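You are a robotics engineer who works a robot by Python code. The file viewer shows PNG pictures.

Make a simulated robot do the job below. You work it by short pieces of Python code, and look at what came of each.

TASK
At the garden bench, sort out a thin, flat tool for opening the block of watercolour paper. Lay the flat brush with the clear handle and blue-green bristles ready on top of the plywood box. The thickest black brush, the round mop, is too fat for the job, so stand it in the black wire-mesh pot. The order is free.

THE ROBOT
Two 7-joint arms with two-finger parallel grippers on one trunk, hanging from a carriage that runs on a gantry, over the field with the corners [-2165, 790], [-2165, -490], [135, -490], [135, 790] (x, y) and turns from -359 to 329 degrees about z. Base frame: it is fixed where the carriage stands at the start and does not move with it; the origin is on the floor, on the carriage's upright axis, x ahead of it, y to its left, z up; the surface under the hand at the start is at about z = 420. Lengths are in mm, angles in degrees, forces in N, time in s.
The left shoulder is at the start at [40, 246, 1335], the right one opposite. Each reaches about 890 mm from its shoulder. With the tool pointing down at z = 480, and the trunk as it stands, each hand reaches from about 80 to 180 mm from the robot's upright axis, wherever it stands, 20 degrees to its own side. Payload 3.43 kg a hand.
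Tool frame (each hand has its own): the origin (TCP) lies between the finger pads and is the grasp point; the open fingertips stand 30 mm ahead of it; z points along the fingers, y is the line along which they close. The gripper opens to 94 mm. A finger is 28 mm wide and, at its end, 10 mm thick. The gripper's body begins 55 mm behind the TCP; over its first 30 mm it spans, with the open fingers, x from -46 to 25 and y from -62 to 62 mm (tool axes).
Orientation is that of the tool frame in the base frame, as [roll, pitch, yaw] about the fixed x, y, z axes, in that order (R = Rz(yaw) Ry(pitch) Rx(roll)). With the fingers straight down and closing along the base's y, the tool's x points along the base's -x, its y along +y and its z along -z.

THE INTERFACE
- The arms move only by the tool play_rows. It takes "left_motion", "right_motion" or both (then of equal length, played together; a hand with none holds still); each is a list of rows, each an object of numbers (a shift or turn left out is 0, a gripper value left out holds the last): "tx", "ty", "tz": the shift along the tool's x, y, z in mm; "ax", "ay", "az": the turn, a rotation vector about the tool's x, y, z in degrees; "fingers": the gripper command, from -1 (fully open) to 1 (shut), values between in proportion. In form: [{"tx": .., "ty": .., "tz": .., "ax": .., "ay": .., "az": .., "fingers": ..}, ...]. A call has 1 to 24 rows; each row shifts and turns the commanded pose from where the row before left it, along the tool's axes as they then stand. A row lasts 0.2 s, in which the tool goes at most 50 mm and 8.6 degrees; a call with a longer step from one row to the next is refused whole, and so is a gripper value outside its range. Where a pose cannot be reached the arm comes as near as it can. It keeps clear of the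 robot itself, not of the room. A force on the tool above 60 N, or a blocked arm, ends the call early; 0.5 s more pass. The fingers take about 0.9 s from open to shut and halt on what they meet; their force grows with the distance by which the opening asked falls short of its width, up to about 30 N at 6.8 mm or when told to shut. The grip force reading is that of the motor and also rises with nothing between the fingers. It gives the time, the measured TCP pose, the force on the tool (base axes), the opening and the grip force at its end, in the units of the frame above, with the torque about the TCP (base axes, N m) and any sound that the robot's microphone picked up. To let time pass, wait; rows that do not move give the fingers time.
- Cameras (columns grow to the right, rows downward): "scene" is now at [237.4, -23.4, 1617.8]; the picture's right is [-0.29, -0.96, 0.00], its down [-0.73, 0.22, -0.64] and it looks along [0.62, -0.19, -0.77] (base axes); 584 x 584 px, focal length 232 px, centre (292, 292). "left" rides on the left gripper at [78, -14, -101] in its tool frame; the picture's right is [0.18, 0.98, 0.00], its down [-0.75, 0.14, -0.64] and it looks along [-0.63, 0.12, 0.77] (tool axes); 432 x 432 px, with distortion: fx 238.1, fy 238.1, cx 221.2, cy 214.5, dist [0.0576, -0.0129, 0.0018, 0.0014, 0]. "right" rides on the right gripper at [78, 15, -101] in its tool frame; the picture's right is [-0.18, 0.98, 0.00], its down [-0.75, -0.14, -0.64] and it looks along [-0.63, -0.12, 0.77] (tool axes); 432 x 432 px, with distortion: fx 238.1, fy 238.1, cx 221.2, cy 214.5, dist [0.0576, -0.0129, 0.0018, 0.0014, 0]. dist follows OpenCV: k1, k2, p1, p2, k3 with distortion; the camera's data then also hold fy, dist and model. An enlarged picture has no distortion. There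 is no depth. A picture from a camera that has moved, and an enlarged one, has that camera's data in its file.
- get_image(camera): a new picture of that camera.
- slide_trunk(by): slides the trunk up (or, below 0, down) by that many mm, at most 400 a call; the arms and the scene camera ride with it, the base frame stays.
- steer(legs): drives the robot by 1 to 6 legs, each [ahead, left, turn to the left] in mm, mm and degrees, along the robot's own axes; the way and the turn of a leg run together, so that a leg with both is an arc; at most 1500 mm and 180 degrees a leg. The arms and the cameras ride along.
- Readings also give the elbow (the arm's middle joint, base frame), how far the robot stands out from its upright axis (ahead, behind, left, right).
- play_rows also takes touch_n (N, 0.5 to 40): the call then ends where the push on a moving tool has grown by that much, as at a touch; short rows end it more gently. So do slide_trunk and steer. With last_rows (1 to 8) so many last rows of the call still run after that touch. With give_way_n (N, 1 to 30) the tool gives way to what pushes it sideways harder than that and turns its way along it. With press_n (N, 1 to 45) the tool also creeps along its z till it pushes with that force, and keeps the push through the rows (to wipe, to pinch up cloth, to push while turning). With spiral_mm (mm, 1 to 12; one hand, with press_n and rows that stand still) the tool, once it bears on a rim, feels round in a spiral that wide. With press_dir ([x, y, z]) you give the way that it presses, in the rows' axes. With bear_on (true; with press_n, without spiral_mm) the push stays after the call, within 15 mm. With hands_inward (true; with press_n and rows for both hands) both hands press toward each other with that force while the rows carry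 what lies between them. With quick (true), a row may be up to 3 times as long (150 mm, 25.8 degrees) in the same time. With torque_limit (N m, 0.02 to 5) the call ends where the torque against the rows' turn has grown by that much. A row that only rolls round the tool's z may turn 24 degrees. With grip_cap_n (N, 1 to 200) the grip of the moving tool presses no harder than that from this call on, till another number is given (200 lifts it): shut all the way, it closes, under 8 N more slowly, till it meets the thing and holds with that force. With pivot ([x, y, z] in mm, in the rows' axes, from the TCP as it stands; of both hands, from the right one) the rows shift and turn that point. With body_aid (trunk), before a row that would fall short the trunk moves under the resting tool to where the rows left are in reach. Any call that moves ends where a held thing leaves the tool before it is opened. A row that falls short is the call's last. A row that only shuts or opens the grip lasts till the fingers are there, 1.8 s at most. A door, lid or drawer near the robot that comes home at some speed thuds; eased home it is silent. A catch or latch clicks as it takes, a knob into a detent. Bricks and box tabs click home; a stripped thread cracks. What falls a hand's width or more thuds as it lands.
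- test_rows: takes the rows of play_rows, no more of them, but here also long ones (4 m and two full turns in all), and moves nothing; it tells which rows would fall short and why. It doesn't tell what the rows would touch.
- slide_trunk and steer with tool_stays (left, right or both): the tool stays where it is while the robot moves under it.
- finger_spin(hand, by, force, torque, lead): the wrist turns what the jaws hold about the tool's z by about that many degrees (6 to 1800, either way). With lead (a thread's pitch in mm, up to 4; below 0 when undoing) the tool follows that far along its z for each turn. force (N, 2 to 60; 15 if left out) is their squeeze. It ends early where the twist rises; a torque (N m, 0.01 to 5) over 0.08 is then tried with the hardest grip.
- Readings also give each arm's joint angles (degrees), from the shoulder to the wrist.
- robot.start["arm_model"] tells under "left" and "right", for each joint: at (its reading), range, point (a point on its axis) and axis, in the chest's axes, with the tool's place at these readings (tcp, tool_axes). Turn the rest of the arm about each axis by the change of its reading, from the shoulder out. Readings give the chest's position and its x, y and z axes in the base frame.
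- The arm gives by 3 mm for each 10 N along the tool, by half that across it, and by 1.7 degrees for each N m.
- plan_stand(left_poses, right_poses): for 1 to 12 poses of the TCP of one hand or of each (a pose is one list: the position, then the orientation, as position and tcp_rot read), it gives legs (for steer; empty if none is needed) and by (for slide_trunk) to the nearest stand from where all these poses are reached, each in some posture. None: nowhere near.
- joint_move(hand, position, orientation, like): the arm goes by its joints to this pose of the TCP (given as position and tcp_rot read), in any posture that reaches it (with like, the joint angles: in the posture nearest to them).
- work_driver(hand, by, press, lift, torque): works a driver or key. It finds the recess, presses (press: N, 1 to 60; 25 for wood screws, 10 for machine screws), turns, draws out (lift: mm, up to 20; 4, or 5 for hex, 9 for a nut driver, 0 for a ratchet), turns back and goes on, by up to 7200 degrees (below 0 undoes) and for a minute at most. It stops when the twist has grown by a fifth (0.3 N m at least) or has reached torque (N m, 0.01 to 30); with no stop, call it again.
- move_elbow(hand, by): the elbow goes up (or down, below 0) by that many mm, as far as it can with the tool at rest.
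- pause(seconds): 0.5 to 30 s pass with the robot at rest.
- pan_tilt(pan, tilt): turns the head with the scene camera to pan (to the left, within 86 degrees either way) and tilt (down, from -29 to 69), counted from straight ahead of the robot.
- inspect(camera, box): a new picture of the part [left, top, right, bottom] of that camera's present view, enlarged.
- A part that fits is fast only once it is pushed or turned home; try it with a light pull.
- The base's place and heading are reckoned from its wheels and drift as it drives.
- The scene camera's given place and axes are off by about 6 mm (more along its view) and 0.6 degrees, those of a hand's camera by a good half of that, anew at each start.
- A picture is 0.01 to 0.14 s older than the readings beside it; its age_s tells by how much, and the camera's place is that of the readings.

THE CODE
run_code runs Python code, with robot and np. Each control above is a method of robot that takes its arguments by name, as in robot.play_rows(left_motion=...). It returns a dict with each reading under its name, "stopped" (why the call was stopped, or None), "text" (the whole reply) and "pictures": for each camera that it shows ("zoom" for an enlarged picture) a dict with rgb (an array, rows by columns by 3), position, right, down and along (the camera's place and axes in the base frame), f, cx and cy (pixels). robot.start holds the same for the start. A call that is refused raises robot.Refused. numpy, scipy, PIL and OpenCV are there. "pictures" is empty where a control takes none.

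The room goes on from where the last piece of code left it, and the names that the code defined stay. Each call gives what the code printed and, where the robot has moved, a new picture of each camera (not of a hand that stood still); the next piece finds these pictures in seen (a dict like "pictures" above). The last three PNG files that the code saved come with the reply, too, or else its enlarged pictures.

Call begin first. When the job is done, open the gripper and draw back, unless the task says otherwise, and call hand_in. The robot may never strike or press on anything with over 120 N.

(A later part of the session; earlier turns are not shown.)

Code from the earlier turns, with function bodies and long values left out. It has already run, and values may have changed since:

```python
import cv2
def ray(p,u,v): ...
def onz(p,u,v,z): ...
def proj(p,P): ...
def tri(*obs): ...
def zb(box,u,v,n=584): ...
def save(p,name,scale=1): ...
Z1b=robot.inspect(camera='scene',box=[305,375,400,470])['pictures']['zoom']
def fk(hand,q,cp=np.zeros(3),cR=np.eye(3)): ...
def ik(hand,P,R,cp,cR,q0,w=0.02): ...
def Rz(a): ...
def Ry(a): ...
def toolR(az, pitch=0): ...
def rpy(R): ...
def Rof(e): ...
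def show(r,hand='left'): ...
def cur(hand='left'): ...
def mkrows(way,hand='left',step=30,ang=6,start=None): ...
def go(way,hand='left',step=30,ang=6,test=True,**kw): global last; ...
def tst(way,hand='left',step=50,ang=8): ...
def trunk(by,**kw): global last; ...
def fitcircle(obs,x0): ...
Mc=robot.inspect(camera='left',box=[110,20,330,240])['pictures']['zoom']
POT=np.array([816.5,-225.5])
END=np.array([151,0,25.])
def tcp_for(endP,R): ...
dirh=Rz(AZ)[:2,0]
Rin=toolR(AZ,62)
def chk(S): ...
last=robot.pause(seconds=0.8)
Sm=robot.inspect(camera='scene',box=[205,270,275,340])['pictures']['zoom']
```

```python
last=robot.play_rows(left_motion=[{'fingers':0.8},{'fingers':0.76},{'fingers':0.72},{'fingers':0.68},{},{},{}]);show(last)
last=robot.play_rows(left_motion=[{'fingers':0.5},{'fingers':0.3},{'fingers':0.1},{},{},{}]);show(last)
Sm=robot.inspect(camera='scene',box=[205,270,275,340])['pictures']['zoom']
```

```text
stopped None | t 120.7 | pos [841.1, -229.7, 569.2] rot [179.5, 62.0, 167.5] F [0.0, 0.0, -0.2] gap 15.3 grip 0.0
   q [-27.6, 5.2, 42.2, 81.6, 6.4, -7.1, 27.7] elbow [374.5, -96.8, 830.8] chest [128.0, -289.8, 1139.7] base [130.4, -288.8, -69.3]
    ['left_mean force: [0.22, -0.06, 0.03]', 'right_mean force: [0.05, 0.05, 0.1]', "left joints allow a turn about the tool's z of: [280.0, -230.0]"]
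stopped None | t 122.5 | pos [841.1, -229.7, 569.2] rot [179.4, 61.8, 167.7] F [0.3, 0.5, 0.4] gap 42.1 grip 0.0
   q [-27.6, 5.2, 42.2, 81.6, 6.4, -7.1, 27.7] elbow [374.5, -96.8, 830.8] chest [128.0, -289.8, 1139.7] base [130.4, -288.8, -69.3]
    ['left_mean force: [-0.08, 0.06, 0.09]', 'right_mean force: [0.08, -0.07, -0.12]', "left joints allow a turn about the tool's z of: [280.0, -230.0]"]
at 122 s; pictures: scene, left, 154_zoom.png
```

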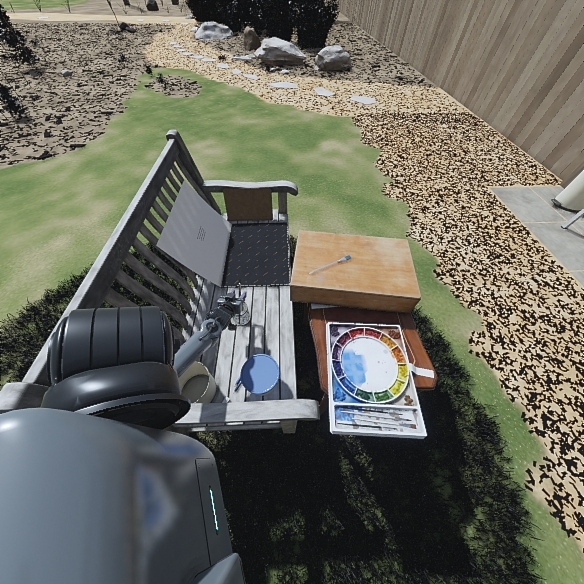

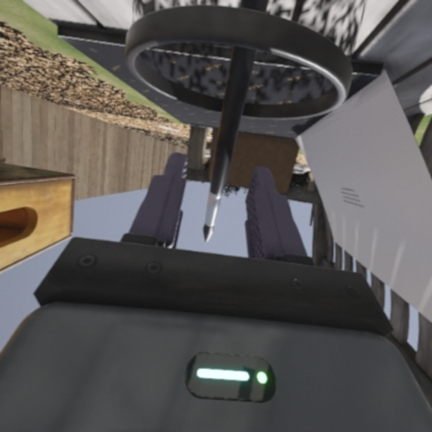

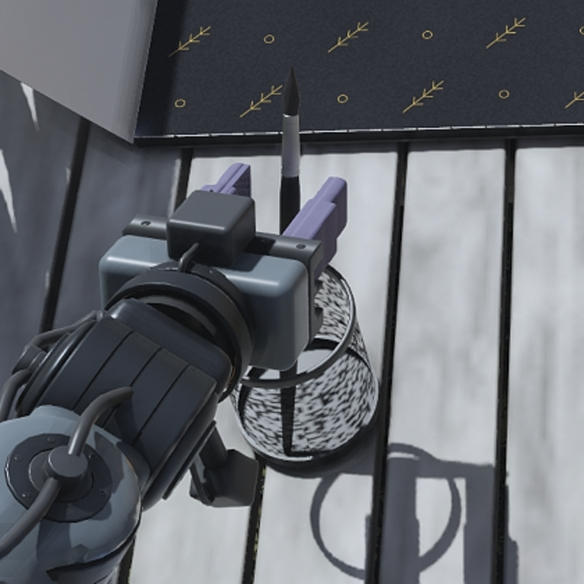

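```python
P,R=cur()
P1=P-45*R[:,2]+[0,0,8];P2=P1+[-5,0,90]
go([(P1,R),(P2,R)],step=8,touch_n=4)
last=robot.play_rows(left_motion=[{'fingers':-1.0}],grip_cap_n=200)
trunk(150)
way=[([760,-200,880],toolR(0,15))]
t=robot.test_rows(left_motion=mkrows(way))['text'];print(t)
if 'every row' in t: go(way,step=20,ang=5)
last=robot.pause(seconds=3)
F1=robot.inspect(camera='scene',box=[190,270,320,400])['pictures']['zoom']
F2=robot.inspect(camera='scene',box=[280,230,430,380])['pictures']['zoom']
F3=robot.inspect(camera='left',box=[100,0,320,220])['pictures']['zoom']
```

```text
stopped None | t 128.5 | pos [795.7, -219.8, 689.1] rot [179.4, 62.0, 167.6] F [0.2, -0.4, -0.1] gap 42.1 grip 0.0
   q [-40.3, -2.7, 45.4, 111.0, 3.2, -22.1, 29.9] elbow [306.8, -49.7, 865.8] chest [128.0, -289.8, 1139.7] base [130.4, -288.8, -69.3]
    ["left joints allow a turn about the tool's z of: [240.0, -70.0]"]
stopped None | t 132.1 | pos [796.0, -219.3, 837.6] rot [179.4, 62.0, 167.6] F [0.2, -1.4, -0.1] gap 94.0 grip 0.1
   q [-40.4, -2.6, 45.4, 111.3, 3.2, -22.3, 30.1] elbow [308.4, -47.3, 1014.2] chest [128.3, -290.1, 1287.0] base [130.4, -288.8, -69.3]
every row is in reach
stopped None | t 134.5 | pos [758.8, -201.0, 876.4] rot [-179.9, 15.0, -179.6] F [0.4, -0.6, 0.4] gap 94.0 grip 0.0
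   q [-52.3, 35.2, 58.8, 113.2, -83.4, -40.7, 130.7] elbow [508.0, 18.5, 1118.1] chest [128.0, -291.1, 1289.2] base [130.4, -288.9, -69.3]
    ["left joints allow a turn about the tool's z of: [300.0, -40.0]"]
at 137 s; pictures: scene, right, left, 162_zoom.png, 163_zoom.png, 164_zoom.png
```

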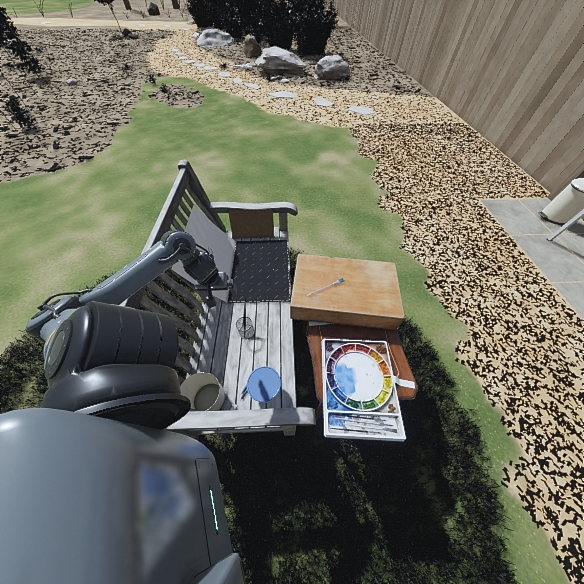

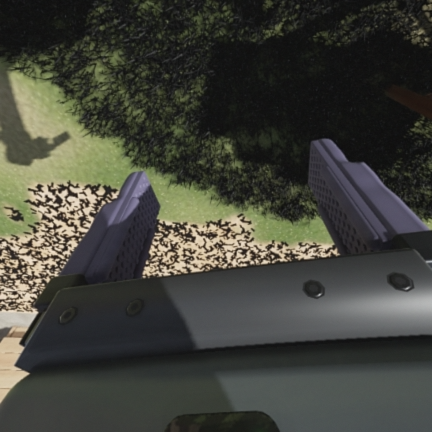

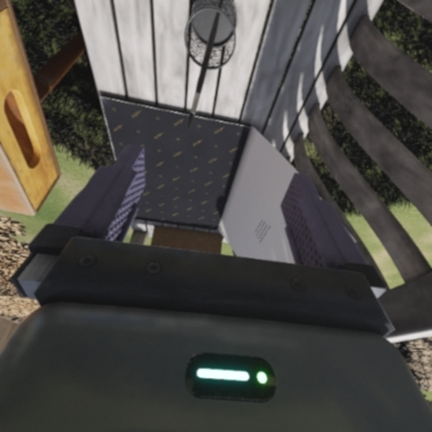

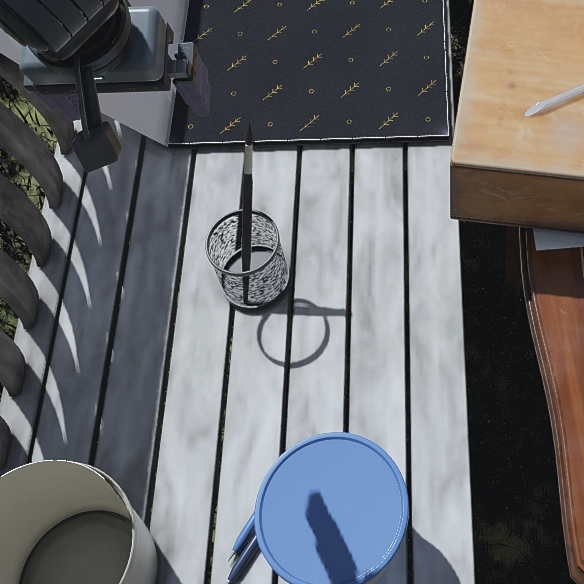

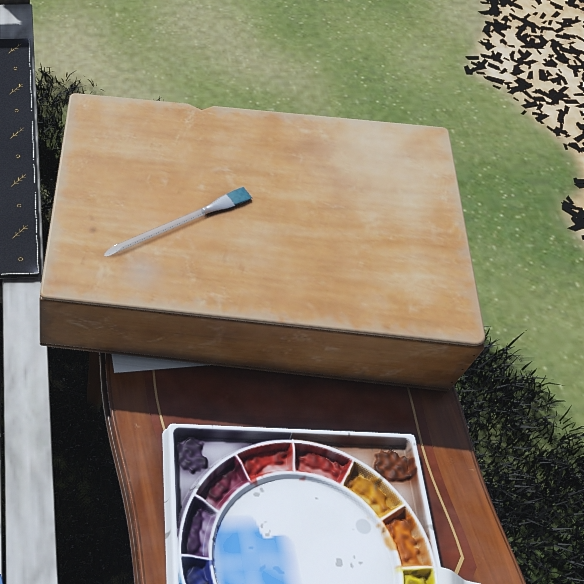

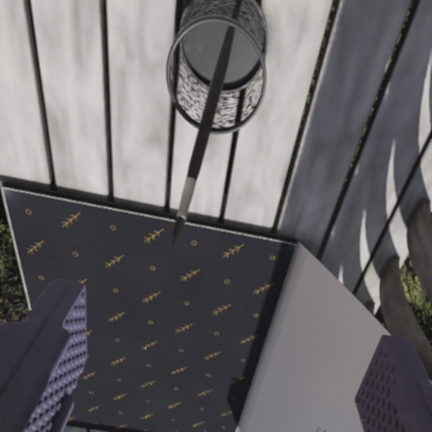

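```python
last=robot.pause(seconds=6)
F4=robot.inspect(camera='left',box=[100,0,320,220])['pictures']['zoom']
F5=robot.inspect(camera='scene',box=[215,285,275,345])['pictures']['zoom']
print('pot rim now',onz(F4,217,75,509),'before',POT)
print('image change',np.abs(cv2.GaussianBlur(F4['rgb'],(7,7),0).astype(int)-cv2.GaussianBlur(F3['rgb'],(7,7),0)).max())
print('palette black handle width',np.linalg.norm(onz(Z1b,300,289,625)-onz(Z1b,302,299,625)),'mop width',np.linalg.norm(onz(Mc,169,130,426)-onz(Mc,202,134,426)))
show(last);show(last,'right')
```

```text
pot rim now [ 816.9 -224.8  509. ] before [ 816.5 -225.5]
image change 12
palette black handle width 6.027197382678951 mop width 11.130176849214775
stopped None | t 143.5 | pos [760.9, -200.9, 881.3] rot [-179.9, 14.9, -179.7] F [-0.2, 0.5, -0.4] gap 94.0 grip 0.1
   q [-52.2, 35.3, 58.9, 113.1, -83.5, -40.5, 130.7] elbow [507.2, 18.6, 1114.3] chest [128.3, -290.8, 1289.2] base [130.4, -288.8, -69.3]
    ['left_mean force: [-0.07, 0.03, -0.02]', 'right_mean force: [0.01, 0.03, 0.05]']
stopped None | t 143.5 | pos [-112.8, -876.1, 809.3] rot [179.9, 0.1, 110.5] F [-0.6, -0.3, 0.7] gap 94.3 grip 0.1
   q [11.2, 5.0, 22.5, 88.1, 1.7, -100.4, -24.6] elbow [-93.0, -519.2, 964.3] chest [128.3, -290.8, 1289.2] base [130.4, -288.8, -69.3]
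    ['left_mean force: [-0.07, 0.03, -0.02]', 'right_mean force: [0.01, 0.03, 0.05]']
at 143 s; pictures: scene, 167_zoom.png, 168_zoom.png
```

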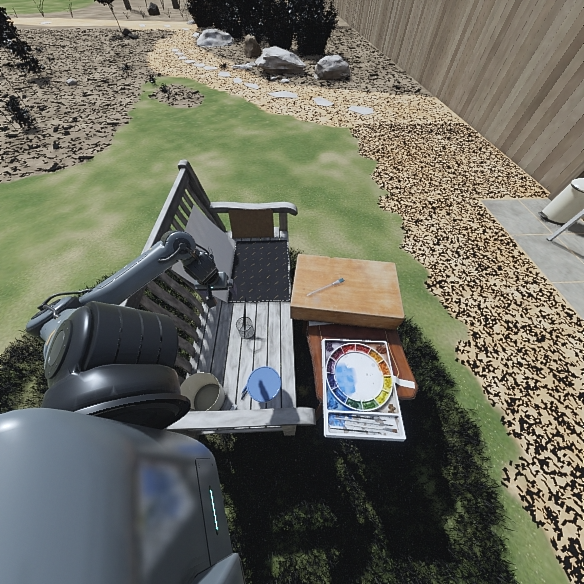

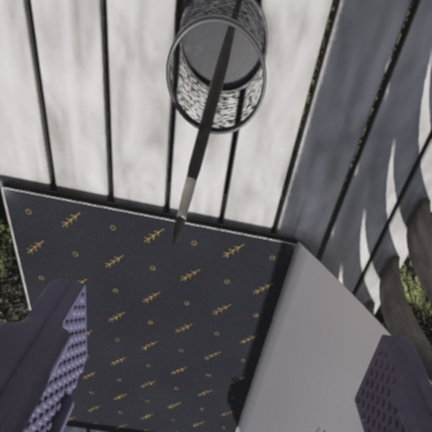

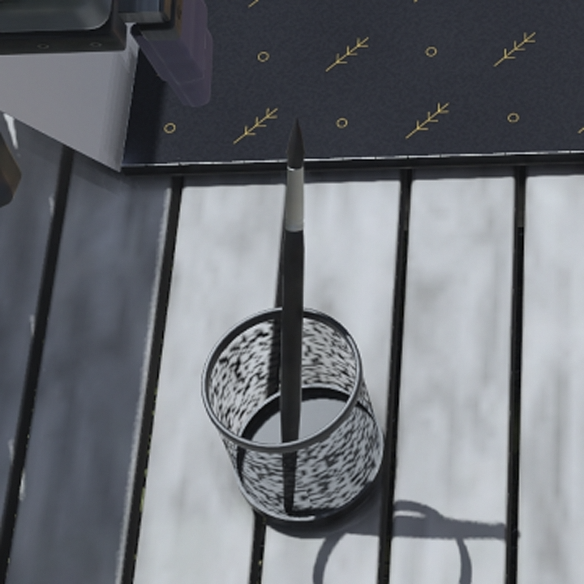

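Request:
hand_in()

```text
Handed in.
```

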